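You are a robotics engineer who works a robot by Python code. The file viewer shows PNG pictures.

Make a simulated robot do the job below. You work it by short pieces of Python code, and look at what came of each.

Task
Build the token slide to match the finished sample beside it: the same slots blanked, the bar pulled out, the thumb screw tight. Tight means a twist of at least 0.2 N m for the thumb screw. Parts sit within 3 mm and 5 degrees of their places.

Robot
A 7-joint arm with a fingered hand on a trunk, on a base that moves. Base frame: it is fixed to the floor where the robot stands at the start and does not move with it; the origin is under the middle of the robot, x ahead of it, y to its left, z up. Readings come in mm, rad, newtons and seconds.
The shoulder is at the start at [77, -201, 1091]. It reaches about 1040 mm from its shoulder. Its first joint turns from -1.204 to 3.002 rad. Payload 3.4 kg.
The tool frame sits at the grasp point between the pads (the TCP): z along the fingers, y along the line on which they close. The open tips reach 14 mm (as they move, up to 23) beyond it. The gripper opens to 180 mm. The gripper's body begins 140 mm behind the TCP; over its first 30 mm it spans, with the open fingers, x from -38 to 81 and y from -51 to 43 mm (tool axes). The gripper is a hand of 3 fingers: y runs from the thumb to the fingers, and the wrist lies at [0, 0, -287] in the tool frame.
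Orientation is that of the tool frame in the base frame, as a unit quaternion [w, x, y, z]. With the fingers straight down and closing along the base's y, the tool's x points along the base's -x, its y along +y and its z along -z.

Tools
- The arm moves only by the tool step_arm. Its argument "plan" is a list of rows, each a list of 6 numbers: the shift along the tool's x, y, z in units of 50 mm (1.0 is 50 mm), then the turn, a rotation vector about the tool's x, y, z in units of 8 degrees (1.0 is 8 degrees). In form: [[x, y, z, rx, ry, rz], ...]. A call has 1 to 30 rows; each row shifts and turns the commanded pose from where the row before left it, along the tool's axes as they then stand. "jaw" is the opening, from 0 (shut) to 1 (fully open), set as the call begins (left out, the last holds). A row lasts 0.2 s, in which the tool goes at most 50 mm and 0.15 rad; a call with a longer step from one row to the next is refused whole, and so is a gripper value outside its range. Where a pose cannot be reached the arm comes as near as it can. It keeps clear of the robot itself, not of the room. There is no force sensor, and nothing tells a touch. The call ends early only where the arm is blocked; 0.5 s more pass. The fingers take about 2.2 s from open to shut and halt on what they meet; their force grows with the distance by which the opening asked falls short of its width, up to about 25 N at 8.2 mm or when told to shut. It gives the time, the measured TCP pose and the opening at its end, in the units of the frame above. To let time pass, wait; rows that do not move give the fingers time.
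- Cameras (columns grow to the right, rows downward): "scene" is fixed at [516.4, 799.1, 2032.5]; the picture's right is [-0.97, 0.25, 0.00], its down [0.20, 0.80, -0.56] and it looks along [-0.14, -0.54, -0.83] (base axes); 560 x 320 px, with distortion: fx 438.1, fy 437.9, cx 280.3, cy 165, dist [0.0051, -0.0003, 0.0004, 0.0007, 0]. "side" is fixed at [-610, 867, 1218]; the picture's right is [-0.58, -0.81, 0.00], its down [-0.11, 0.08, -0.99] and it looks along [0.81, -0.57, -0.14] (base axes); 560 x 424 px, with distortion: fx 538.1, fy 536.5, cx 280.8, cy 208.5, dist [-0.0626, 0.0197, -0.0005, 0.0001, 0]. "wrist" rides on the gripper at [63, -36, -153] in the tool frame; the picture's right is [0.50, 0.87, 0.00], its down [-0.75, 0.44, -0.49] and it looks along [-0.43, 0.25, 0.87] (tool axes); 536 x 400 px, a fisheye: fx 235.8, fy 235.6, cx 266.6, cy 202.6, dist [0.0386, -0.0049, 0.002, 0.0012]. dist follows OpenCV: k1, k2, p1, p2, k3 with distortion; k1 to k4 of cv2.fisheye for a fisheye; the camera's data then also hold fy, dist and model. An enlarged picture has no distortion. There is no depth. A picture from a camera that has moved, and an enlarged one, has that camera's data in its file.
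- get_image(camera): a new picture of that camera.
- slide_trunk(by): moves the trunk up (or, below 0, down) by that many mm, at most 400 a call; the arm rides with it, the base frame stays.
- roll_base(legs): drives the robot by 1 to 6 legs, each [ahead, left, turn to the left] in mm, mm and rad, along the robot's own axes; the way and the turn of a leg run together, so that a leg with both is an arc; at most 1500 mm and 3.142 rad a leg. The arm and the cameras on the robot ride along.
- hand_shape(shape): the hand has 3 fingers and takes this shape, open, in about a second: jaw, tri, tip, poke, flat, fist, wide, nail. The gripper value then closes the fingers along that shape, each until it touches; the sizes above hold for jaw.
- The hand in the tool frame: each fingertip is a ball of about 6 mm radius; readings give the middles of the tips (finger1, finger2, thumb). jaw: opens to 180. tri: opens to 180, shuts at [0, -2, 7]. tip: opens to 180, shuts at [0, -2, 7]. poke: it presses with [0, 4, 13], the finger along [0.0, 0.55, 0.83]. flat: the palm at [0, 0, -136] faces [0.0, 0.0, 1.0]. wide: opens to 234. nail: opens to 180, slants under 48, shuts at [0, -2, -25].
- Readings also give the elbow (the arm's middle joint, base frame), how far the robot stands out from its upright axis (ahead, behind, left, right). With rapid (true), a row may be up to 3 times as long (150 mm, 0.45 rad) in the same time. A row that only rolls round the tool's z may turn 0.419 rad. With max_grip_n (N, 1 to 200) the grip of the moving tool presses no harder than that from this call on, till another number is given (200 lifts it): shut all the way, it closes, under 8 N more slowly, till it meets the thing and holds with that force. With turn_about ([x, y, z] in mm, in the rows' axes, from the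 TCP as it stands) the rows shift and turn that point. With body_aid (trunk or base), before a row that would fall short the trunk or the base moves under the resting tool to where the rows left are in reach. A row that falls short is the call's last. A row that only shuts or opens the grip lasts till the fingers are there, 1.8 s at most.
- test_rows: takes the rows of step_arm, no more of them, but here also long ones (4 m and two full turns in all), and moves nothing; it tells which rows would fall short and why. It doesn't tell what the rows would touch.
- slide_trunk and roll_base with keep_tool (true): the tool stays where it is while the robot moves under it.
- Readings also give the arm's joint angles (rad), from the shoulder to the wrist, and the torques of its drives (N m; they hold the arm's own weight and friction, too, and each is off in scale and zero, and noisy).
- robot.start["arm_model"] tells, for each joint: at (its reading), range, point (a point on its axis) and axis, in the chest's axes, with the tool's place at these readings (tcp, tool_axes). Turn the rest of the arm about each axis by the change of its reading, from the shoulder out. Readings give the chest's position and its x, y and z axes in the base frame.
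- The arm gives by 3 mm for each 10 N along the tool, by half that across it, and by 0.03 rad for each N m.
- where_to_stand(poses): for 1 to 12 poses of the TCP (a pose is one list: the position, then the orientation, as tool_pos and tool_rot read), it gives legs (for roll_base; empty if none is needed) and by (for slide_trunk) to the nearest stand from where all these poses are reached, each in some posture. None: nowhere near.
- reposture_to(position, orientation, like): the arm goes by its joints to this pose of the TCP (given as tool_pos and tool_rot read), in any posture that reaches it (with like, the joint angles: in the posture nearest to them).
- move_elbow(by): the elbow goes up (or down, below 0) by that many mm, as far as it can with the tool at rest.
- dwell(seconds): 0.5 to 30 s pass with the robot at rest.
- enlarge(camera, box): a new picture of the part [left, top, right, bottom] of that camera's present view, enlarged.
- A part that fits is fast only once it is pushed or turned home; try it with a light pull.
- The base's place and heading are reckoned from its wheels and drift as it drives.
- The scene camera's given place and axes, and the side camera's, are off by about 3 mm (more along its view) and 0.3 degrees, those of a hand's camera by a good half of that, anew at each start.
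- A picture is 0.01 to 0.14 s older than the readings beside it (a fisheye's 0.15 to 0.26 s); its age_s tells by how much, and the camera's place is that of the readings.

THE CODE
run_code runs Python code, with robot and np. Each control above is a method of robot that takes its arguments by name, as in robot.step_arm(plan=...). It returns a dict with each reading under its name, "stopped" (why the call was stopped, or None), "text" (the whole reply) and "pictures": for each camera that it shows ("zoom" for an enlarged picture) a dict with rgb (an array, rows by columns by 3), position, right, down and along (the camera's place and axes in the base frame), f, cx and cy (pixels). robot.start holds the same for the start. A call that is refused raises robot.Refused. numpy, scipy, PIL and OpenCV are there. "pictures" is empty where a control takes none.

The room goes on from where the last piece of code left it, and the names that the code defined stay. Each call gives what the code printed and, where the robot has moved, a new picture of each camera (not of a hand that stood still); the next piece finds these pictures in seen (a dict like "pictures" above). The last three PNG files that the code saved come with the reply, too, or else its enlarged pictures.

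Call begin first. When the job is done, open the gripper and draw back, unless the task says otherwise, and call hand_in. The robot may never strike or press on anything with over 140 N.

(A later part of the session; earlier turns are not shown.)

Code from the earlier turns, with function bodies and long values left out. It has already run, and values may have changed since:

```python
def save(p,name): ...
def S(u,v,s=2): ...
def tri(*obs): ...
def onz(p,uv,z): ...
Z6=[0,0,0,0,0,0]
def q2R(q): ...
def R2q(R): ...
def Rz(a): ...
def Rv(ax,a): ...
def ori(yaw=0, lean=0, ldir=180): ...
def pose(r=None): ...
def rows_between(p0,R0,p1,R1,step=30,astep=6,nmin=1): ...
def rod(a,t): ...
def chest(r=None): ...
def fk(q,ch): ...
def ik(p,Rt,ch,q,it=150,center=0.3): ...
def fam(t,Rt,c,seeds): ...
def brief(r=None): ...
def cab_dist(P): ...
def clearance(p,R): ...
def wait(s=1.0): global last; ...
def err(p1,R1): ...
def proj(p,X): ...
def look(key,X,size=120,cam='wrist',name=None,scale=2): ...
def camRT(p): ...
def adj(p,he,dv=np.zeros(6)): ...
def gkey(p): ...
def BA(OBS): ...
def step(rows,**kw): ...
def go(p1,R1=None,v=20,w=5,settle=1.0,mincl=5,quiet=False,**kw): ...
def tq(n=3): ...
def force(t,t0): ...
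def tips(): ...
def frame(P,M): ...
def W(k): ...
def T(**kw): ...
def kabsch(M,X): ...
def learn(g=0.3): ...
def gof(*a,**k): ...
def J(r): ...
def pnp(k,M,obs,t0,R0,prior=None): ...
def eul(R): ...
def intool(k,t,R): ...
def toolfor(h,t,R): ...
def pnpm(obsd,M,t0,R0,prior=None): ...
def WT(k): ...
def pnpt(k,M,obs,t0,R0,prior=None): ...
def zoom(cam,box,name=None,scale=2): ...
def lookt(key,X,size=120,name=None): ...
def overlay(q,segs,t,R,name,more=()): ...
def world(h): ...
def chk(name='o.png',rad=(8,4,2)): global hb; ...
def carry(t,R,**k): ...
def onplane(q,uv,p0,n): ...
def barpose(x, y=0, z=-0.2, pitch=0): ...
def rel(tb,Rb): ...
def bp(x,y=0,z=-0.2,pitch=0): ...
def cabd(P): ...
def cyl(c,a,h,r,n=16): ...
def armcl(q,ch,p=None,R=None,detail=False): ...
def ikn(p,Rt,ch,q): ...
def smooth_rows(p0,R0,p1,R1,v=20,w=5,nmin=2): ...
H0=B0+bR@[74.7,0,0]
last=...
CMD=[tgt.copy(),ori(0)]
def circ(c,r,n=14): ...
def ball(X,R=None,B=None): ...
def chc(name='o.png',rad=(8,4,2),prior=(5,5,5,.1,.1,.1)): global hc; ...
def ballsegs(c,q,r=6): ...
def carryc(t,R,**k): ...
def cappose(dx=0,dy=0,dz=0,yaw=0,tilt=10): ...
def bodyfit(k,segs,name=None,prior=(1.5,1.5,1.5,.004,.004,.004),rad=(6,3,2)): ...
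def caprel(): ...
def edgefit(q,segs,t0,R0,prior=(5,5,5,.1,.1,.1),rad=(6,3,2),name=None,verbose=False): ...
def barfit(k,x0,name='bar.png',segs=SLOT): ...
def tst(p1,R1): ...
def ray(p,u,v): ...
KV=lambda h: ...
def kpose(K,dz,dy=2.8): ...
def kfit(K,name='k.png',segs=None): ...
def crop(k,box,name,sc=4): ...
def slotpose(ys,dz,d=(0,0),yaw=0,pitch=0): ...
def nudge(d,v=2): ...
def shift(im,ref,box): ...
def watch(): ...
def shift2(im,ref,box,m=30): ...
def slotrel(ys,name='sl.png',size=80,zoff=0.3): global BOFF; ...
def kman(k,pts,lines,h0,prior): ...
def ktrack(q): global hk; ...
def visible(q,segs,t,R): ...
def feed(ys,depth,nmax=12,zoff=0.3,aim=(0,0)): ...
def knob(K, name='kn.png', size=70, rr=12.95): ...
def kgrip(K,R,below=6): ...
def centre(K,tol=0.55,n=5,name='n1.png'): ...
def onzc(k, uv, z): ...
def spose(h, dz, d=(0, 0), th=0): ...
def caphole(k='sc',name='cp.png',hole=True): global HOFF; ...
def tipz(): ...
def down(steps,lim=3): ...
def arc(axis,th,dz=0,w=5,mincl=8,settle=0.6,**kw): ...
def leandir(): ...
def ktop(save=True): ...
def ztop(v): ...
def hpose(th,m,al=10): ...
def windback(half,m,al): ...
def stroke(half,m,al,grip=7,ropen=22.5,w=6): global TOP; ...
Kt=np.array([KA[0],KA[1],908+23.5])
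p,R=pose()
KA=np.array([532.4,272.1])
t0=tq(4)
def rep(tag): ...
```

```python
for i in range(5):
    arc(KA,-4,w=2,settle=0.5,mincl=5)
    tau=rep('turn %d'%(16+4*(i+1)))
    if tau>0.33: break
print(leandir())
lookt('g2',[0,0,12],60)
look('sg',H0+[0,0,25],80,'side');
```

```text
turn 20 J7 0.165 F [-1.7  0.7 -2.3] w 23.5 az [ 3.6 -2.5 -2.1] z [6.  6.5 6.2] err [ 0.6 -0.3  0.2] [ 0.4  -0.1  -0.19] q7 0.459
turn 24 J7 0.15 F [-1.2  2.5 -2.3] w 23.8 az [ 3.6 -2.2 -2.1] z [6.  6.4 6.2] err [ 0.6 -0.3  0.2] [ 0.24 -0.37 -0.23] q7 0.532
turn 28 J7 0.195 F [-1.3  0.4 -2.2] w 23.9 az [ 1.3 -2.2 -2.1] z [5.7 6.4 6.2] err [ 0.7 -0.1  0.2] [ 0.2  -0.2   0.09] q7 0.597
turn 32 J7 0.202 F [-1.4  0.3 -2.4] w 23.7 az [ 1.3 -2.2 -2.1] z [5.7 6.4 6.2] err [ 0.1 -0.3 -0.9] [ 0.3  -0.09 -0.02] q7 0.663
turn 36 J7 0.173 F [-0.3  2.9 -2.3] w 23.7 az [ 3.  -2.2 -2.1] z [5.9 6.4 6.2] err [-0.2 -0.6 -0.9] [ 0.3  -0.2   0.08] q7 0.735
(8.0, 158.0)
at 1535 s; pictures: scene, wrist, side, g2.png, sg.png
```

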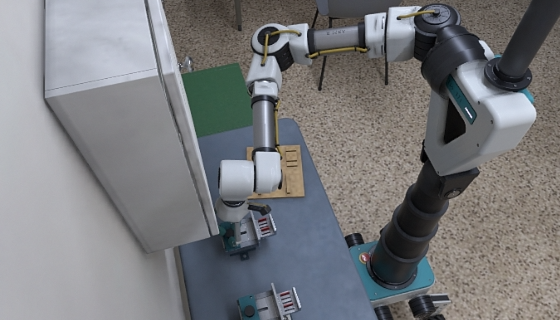

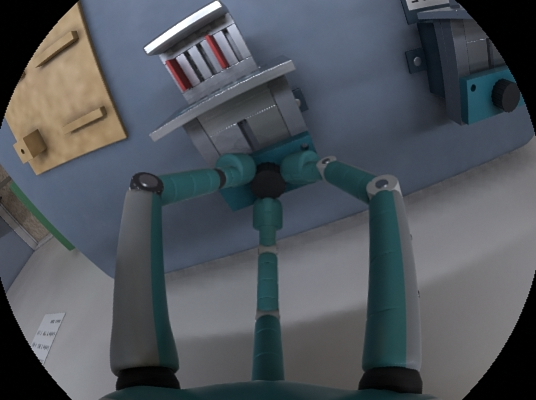

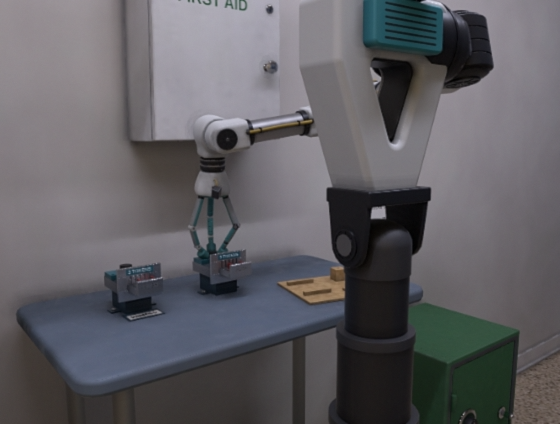

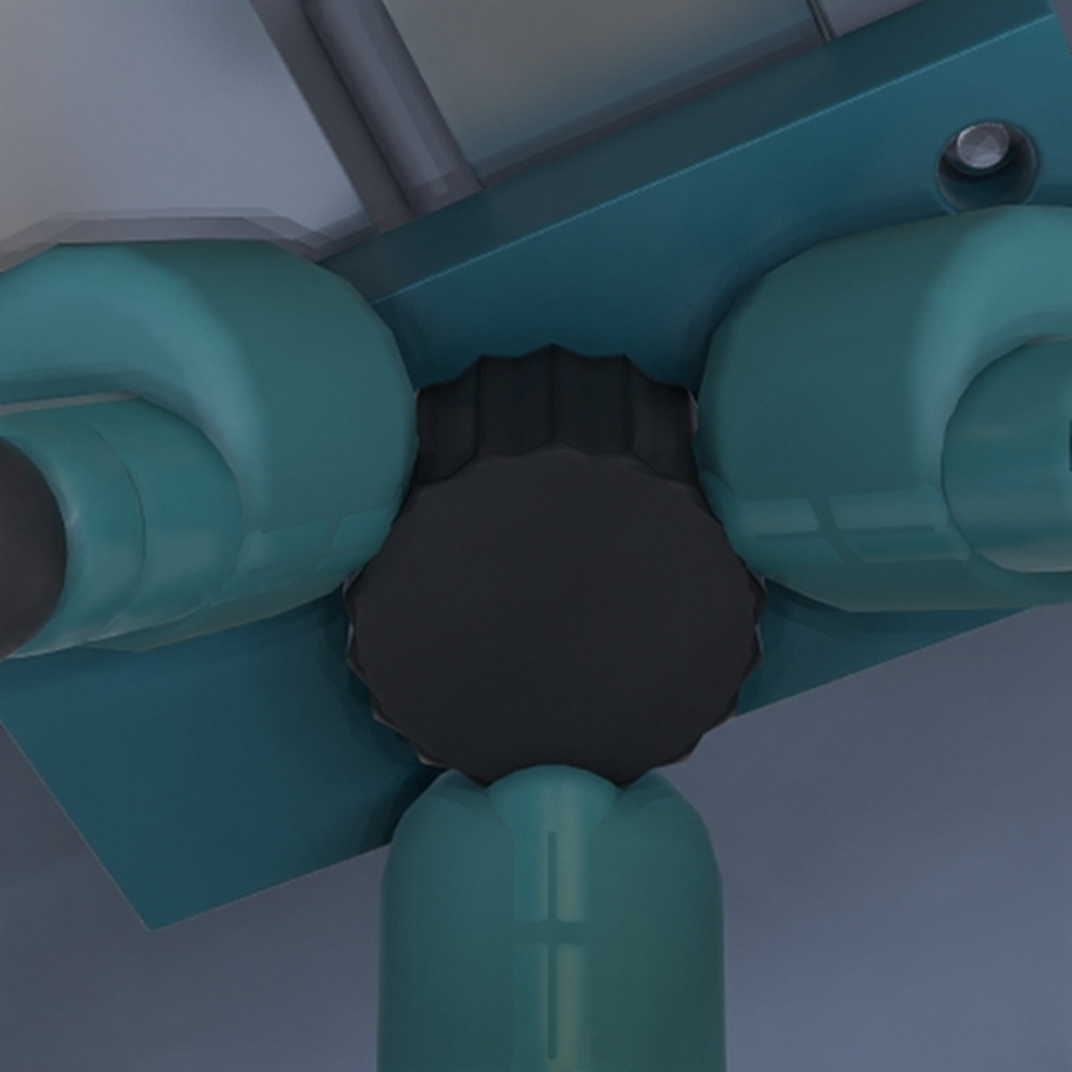

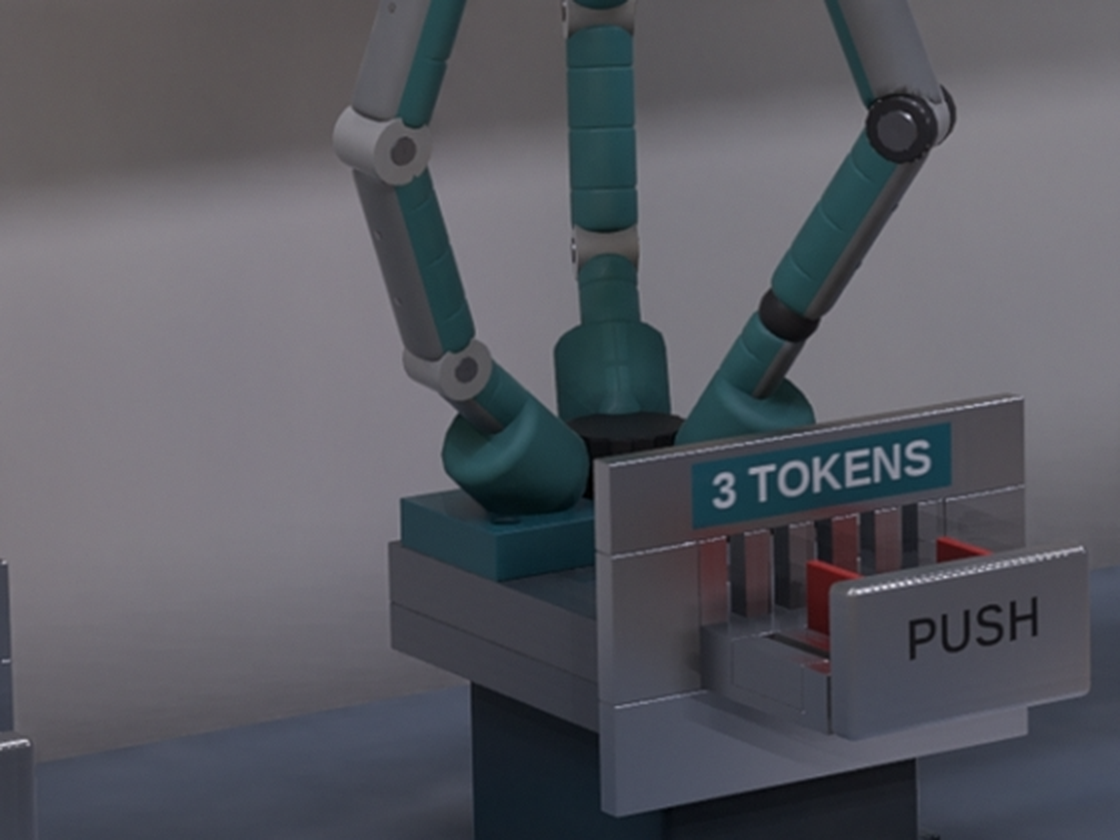

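```python
step([Z6]*3,jaw=J(22.5)); wait(0.8)
tb=tq(4); print('free',tb.round(3),'err',*err(*CMD))
v=ktop(); print('top',27.3-(v-440)/4.88)
Wd=knob(np.array([KA[0],KA[1],931.4]),'kn.png')
```

```text
free [20.492  0.41   9.122  1.652 -0.94   0.058 -0.02 ] err [-0.7 -1.5 -0.6] [ 0.23 -0.16 -0.44]
top 23.570491803278692
knob [532.7 273.  931.4] rel K [0.28 0.89 0.  ] n 87 res 0.17
at 1540 s; pictures: scene, wrist, side, ss.png, kn.png
```

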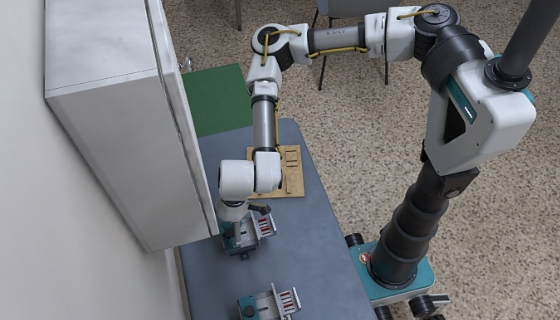

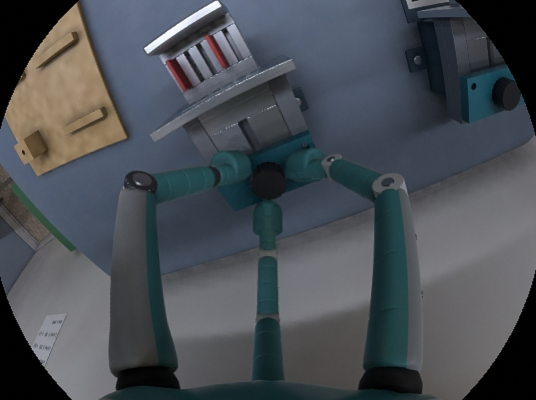

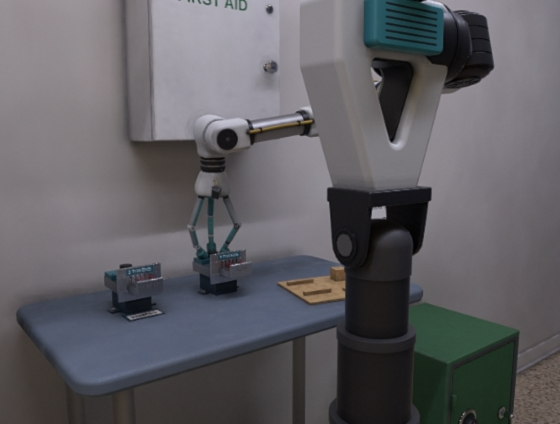

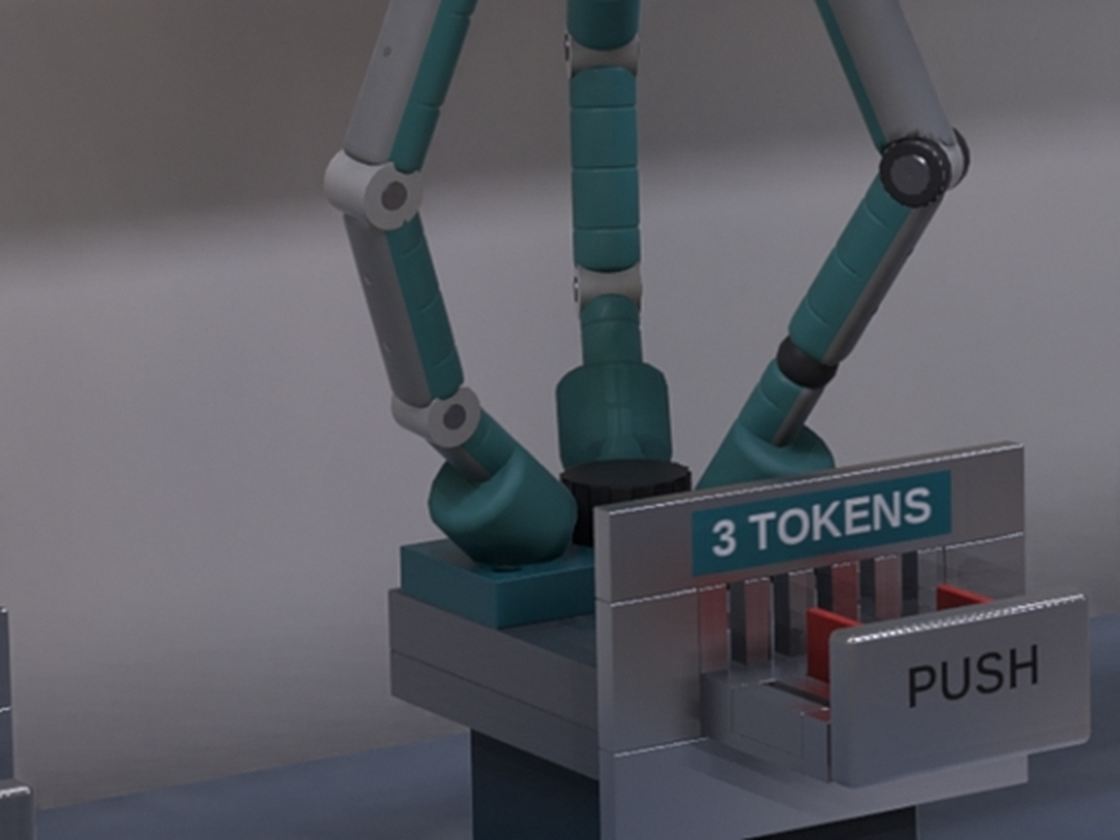

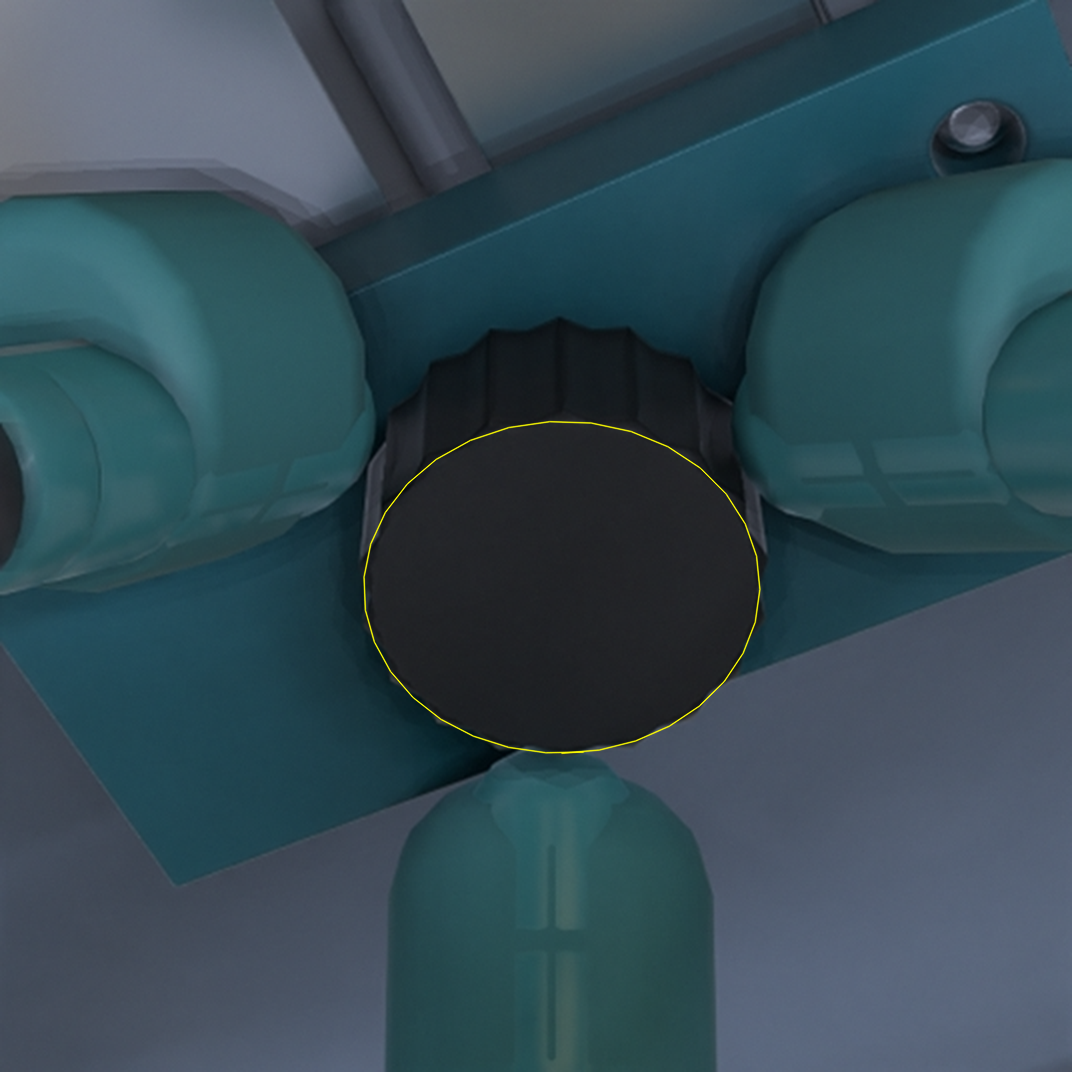

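```python
CMD[0]=CMD[0]+np.array([-0.2,-0.6,-0.3])
windback(18,19.3,8)
print(*err(*CMD))
Wd=knob(np.array([KA[0],KA[1],931.4]),'kn.png')
t0=tq(6); print('free',t0.round(3))
step([Z6]*5,jaw=0,max_grip_n=18); wait(0.5)
rep('grip')
lookt('g0',[0,0,12],60)
for i in range(8):
    arc(KA,-5,w=2,settle=0.5,mincl=5)
    tau=rep('turn %d'%(5*(i+1)))
    if tau>0.35: break
print(leandir())
lookt('g1',[0,0,12],60);
```

```text
[0.3 0.1 0.8] [ 0.44 -0.29 -0.76]
knob [532.  271.5 931.4] rel K [-0.39 -0.61  0.  ] n 88 res 0.15
free [19.347  0.438  8.473  1.043 -0.728  0.043 -0.037]
grip J7 0.004 F [ 0.3 -0.6 -2.5] w 23.1 az [-1.9  3.4  1.3] z [6.7 6.3 5.9] err [-0.4 -0.1  0.4] [ 0.44 -0.29 -0.76] q7 0.044
turn 5 J7 0.107 F [ 0.8 -0.3 -3.2] w 23.1 az [1.3 0.  1.3] z [6.6 6.8 5.9] err [0.  0.  0.4] [ 0.52 -0.08 -0.27] q7 0.122
turn 10 J7 0.229 F [-0.5 -0.1 -3.1] w 23.1 az [-0.1  0.   1.3] z [6.6 6.8 5.9] err [ 1.6  2.2 -1.2] [ 0.34 -0.19  0.17] q7 0.208
turn 15 J7 0.239 F [-0.5  2.7 -4.9] w 23.1 az [-0.1  0.   1.3] z [6.6 6.8 5.9] err [ 1.4  2.  -1.1] [ 0.52 -0.37  0.02] q7 0.302
turn 20 J7 0.224 F [-0.1  3.5 -3.3] w 22.6 az [1.  0.  1.1] z [6.7 6.8 6.2] err [ 1.2  1.7 -1.2] [ 0.68 -0.12  0.27] q7 0.384
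turn 25 J7 0.267 F [ 1.4  2.8 -3.5] w 22.3 az [ 1.   0.  -1.8] z [6.7 6.8 6.9] err [ 1.  -0.8  0.5] [ 0.49 -0.    0.09] q7 0.473
turn 30 J7 0.274 F [-0.   1.  -2.7] w 22.4 az [3.9 0.  1.1] z [6.8 6.8 7.3] err [ 1.4 -0.7  0.6] [ 0.42 -0.17  0.22] q7 0.56
turn 35 J7 0.352 F [ 0.2  2.7 -2.5] w 22.5 az [-1.4  0.   1.1] z [5.7 6.8 7.3] err [ 1.4 -0.9  0.6] [ 0.28 -0.21  0.22] q7 0.642
(8.0, 163.0)
at 1578 s; pictures: scene, wrist, side, kn.png, g0.png, g1.png
```

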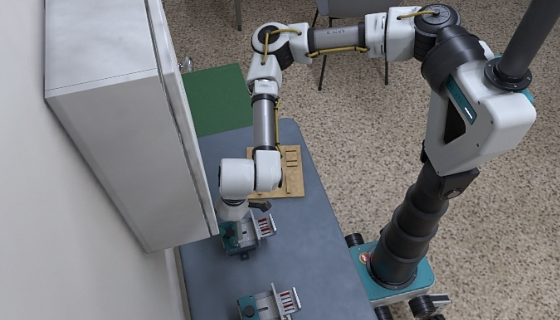

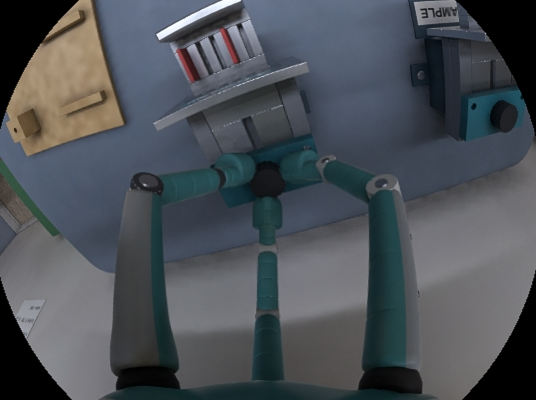

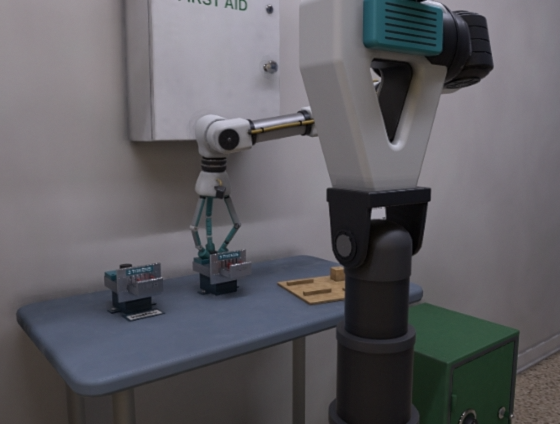

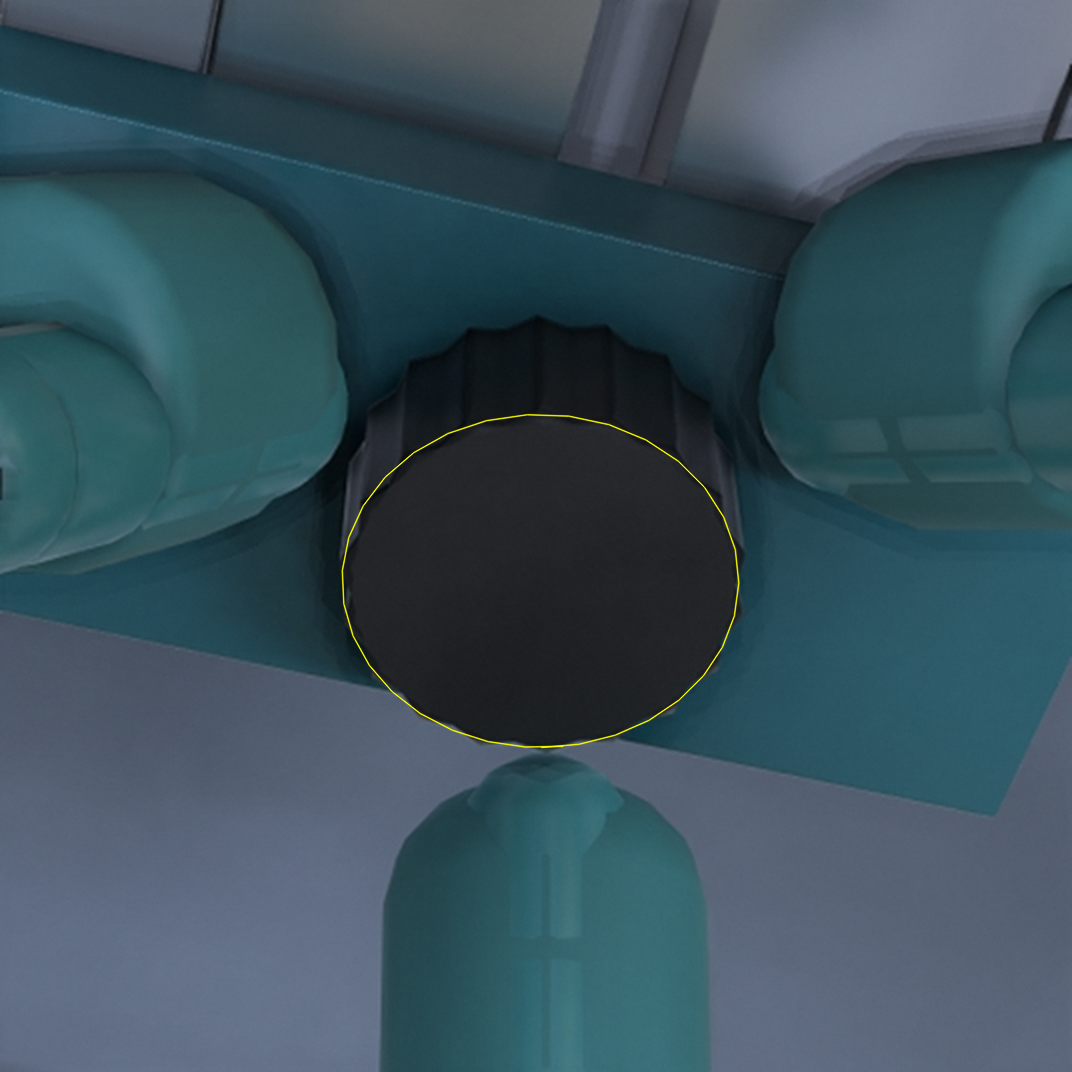

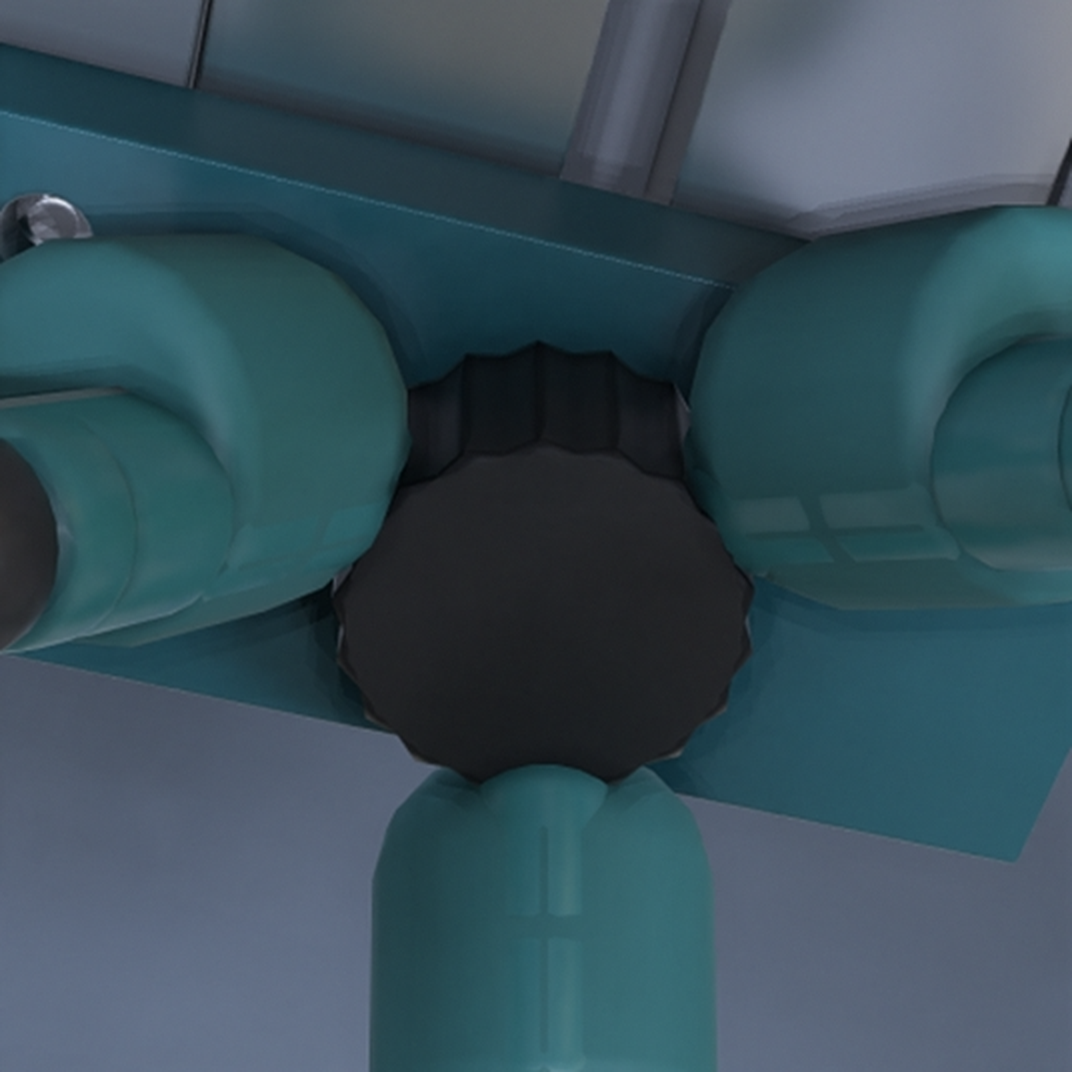

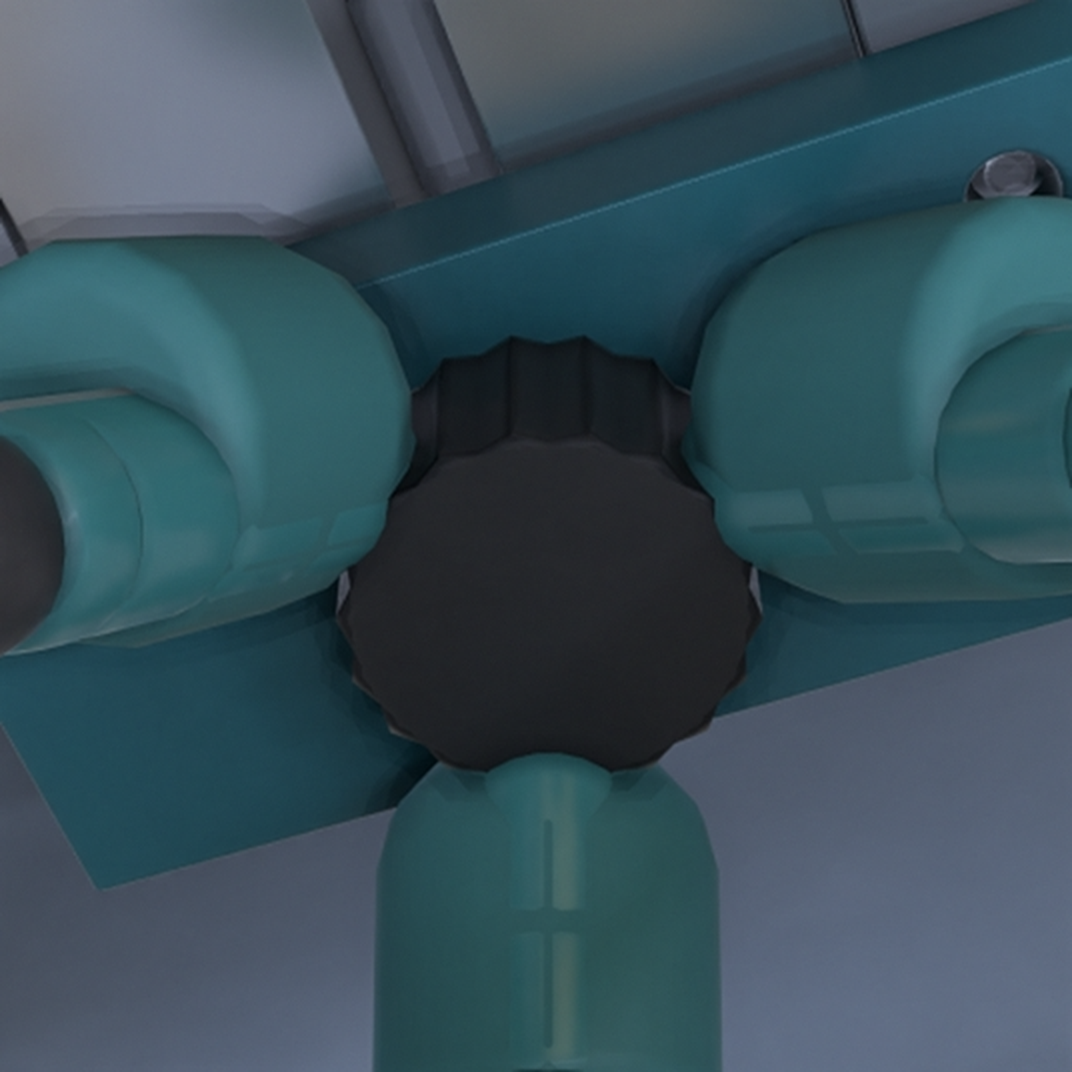

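```python
t=tq(10); print('hold',t.round(3), t[6]-t0[6])
step([Z6]*3,jaw=0,max_grip_n=23); wait(0.5)
t=tq(6); print('hold',t.round(3), t[6]-t0[6])
arc(KA,-5,w=2,settle=0.5,mincl=5)
t=tq(10); print('hold',t.round(3), t[6]-t0[6]); rep('more')
lookt('g1',[0,0,12],60);
```

```text
hold [20.842  2.366  8.809  0.538 -1.123 -0.735  0.329] 0.36566666666666664
hold [21.428  2.232  9.24   0.785 -1.225 -0.8    0.227] 0.2633333333333333
hold [19.991  1.387  8.47   1.598 -0.356 -0.704  0.308] 0.3446666666666667
more J7 0.344 F [ 2.6  2.3 -3. ] w 23.0 az [ 4.5 -1.  -3.3] z [5.8 6.8 5.9] err [ 0.8 -1.1  0.3] [ 0.5  -0.3   0.09] q7 0.73
at 1596 s; pictures: scene, wrist, side, g1.png
```

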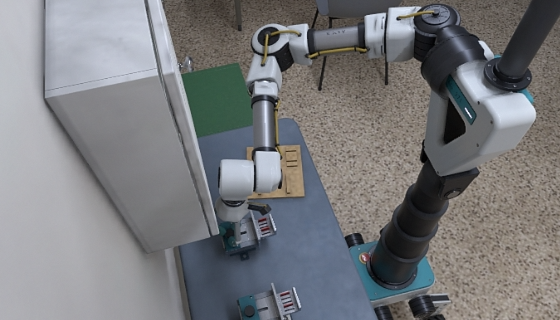

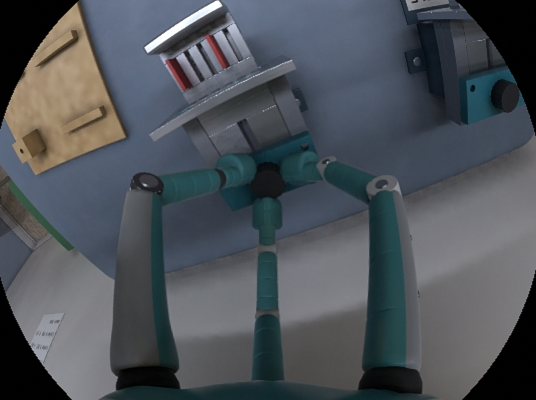

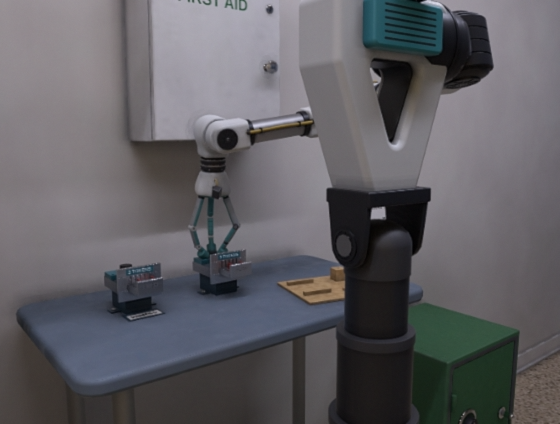

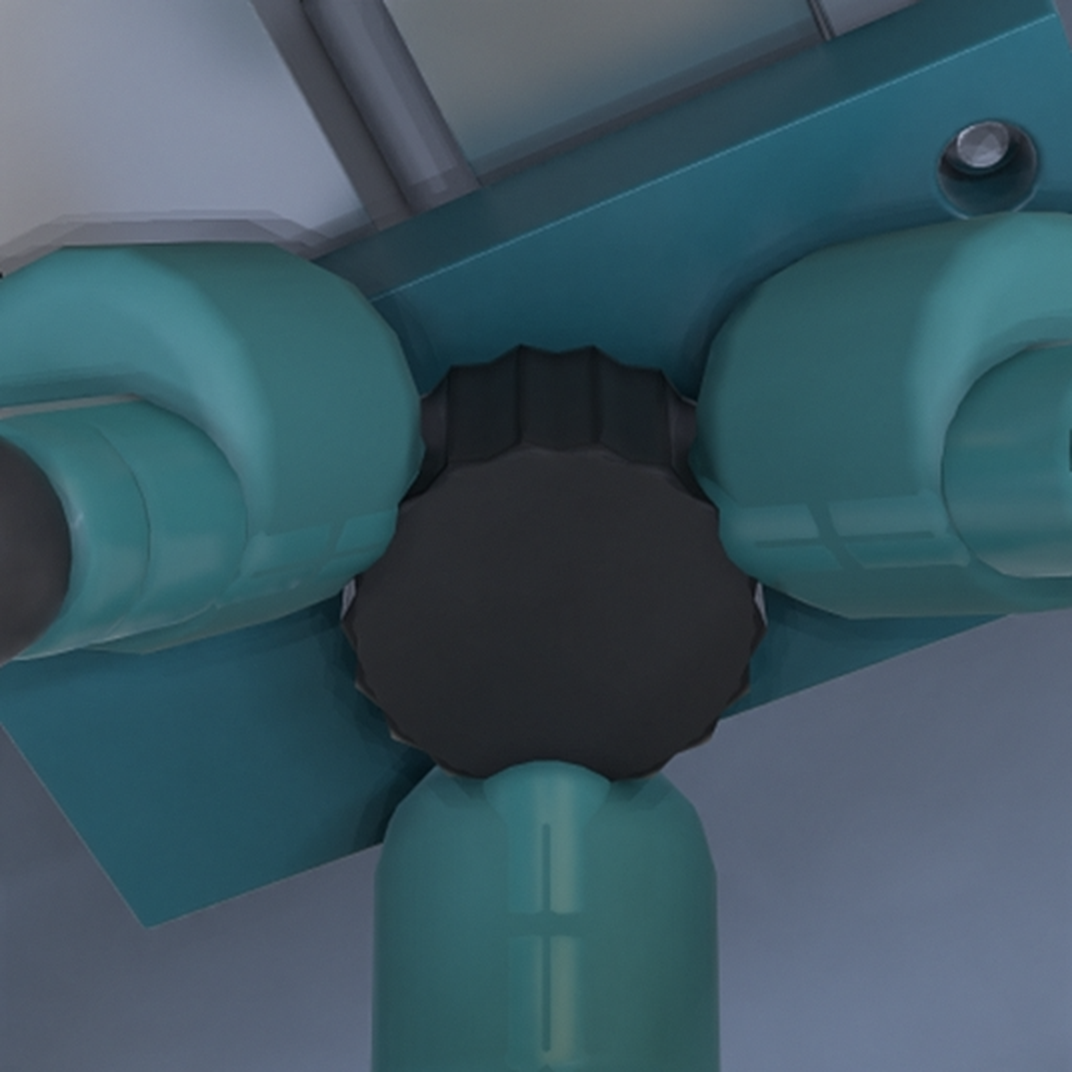

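```python
step([Z6]*3,jaw=J(22.5)); wait(0.8)
tb=tq(6); print('free',tb.round(3),'err',*err(*CMD))
Wd=knob(np.array([KA[0],KA[1],931.4]),'kn0.png')
windback(8,19.3,8)
print(*err(*CMD))
Wd=knob(np.array([KA[0],KA[1],931.4]),'kn.png')
t0=tq(6); print('free',t0.round(3))
```

```text
free [20.312  0.498  9.017  1.762 -0.87  -0.032 -0.018] err [-0.1 -0.5 -0.2] [ 0.43 -0.26 -0.32]
knob [533.  272.8 931.4] rel K [0.64 0.74 0.  ] n 86 res 0.19
[ 0.5 -0.2  1.1] [ 0.5  -0.21 -0.52]
knob [531.4 271.6 931.4] rel K [-1.03 -0.46  0.  ] n 91 res 0.2
free [19.93   0.565  8.912  1.477 -0.757 -0.022 -0.013]
at 1609 s; pictures: scene, wrist, side, kn0.png, kn.png
```

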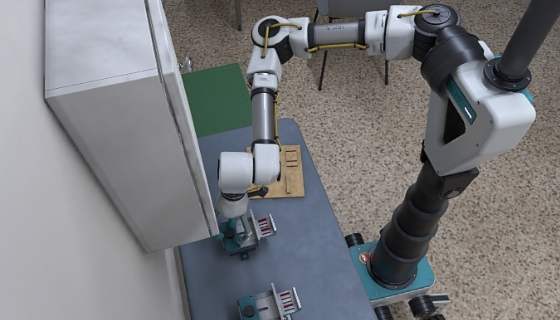

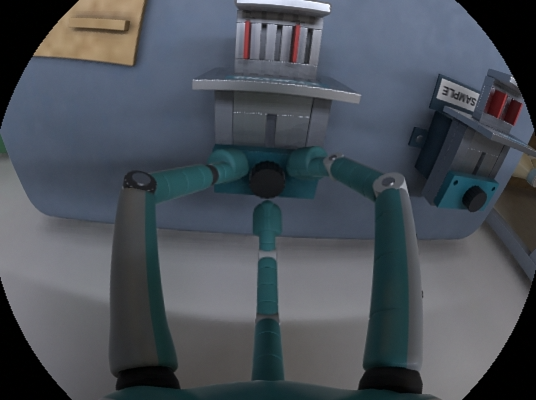

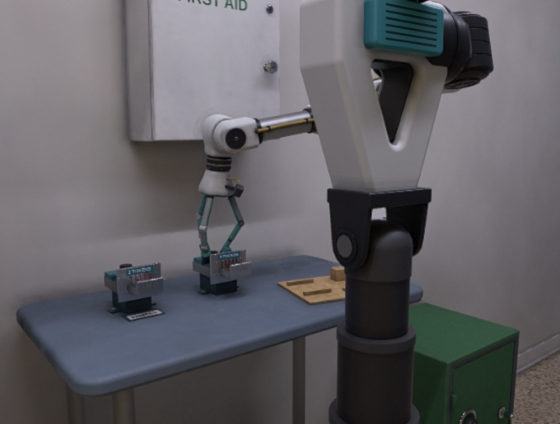

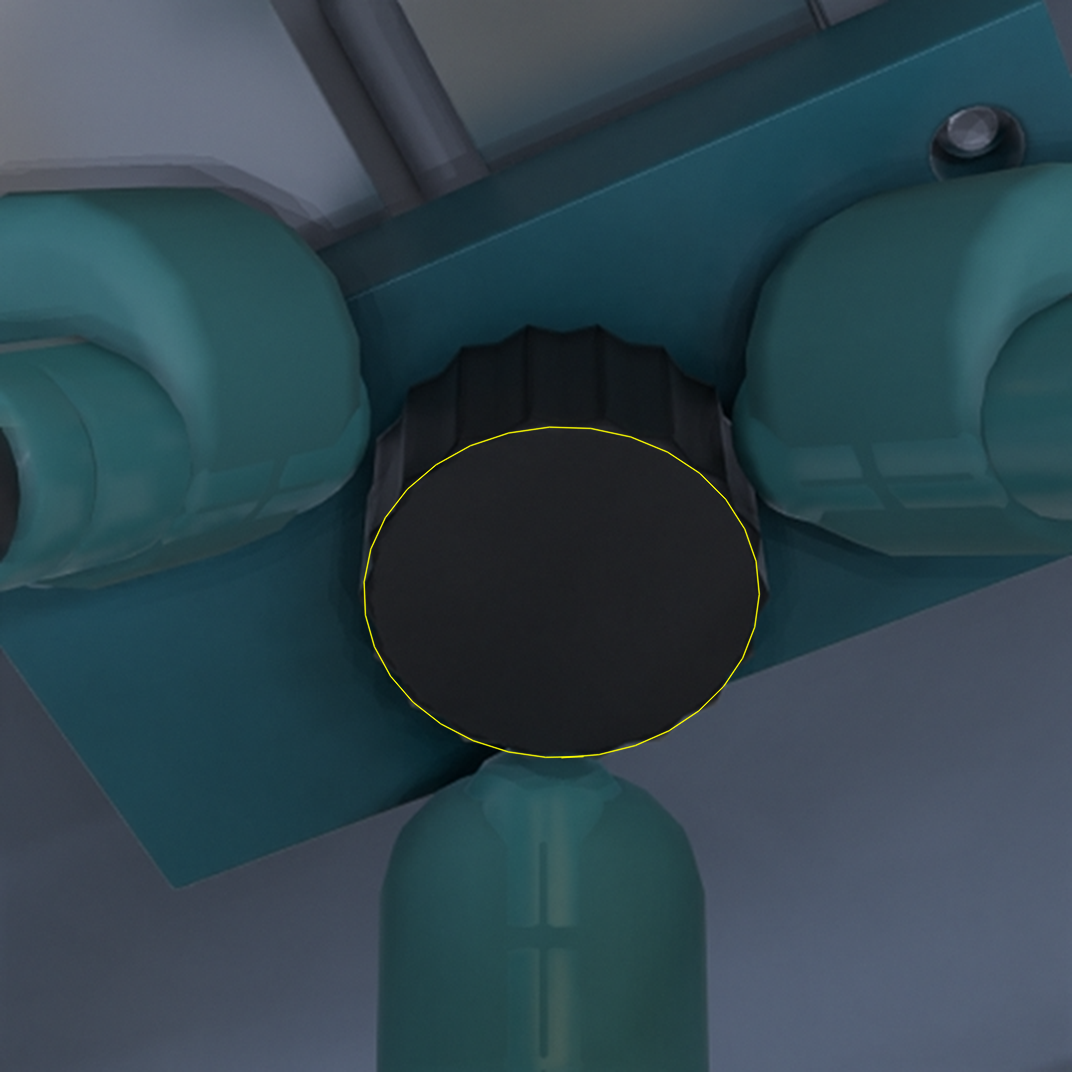

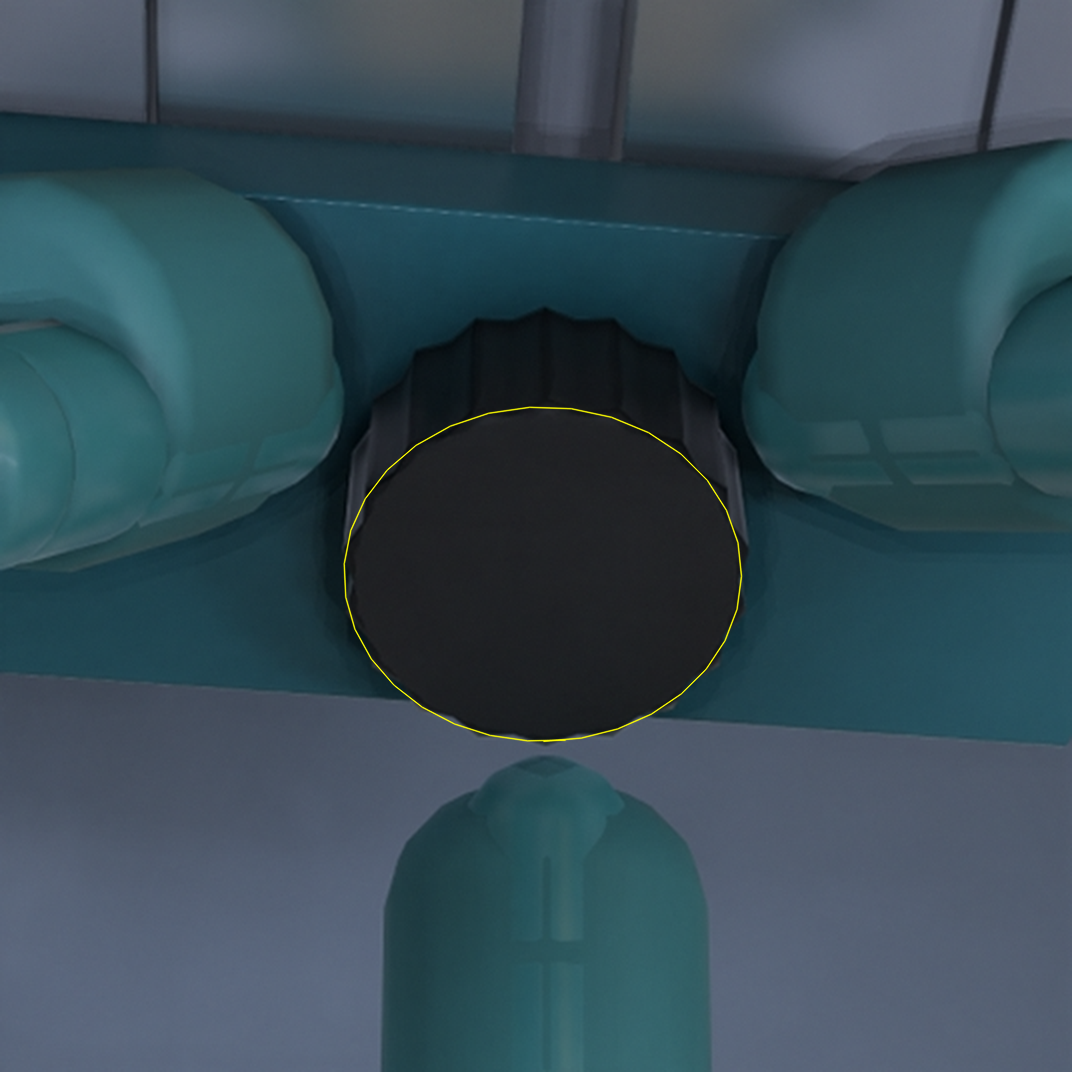

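```python
step([Z6]*5,jaw=0,max_grip_n=23); wait(0.5)
rep('grip')
lookt('g0',[0,0,12],60)
for i in range(7):
    arc(KA,-3,w=1.5,settle=0.5,mincl=5)
    tau=rep('turn %d'%(3*(i+1)))
    if tau>0.39: break
print(leandir())
t=tq(8); print('hold',t.round(3), t[6]-t0[6])
lookt('g1',[0,0,12],60);
```

```text
grip J7 0.018 F [-1.2 -1.  -2.5] w 23.9 az [ 2.6 -1.4  0.4] z [7.3 6.8 6.5] err [ 0.6 -0.8 -0.8] [ 0.53  0.02 -0.38] q7 0.216
turn 3 J7 0.176 F [ 1.7 -1.8 -1.2] w 23.2 az [ 1.2 -0.9  0.4] z [7.7 7.6 6.5] err [ 0.4 -0.7 -0.9] [ 0.55 -0.18  0.03] q7 0.267
turn 6 J7 0.286 F [-1.6 -0.7 -3.6] w 23.5 az [1.2 1.9 0.4] z [7.7 7.4 6.5] err [ 0.8 -0.8 -0.7] [0.56 0.1  0.44] q7 0.311
turn 9 J7 0.343 F [-1.8  0.1 -3.6] w 23.5 az [-0.7  1.7  0.4] z [7.2 6.9 6.5] err [ 0.8 -0.8 -0.7] [ 0.49 -0.08  0.45] q7 0.363
turn 12 J7 0.366 F [ 3.6  0.9 -5.7] w 22.9 az [3.3 1.7 0.4] z [6.  6.9 6.5] err [ 0.2 -0.8 -0.5] [ 0.38 -0.37  0.32] q7 0.429
turn 15 J7 0.388 F [ 2.5 -0.3 -3.5] w 23.2 az [3.3 1.7 0.4] z [6.  6.9 6.5] err [ 0.3 -0.7 -0.7] [ 0.4  -0.21  0.34] q7 0.478
turn 18 J7 0.296 F [ 0.5  2.5 -1.6] w 23.5 az [ 3.3 -1.4  0.4] z [6.  6.7 6.5] err [ 0.4 -0.8 -0.9] [0.62 0.1  0.19] q7 0.524
turn 21 J7 0.293 F [ 2.2  2.  -3.1] w 23.3 az [ 3.3 -1.4  0.4] z [6.  6.7 6.5] err [ 0.4 -0.8 -0.7] [ 0.67 -0.02  0.25] q7 0.579
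(8.0, 167.0)
hold [20.838  1.34   9.171  1.711 -0.529 -0.685  0.232] 0.24583333333333332
at 1643 s; pictures: scene, wrist, side, g0.png, g1.png
```

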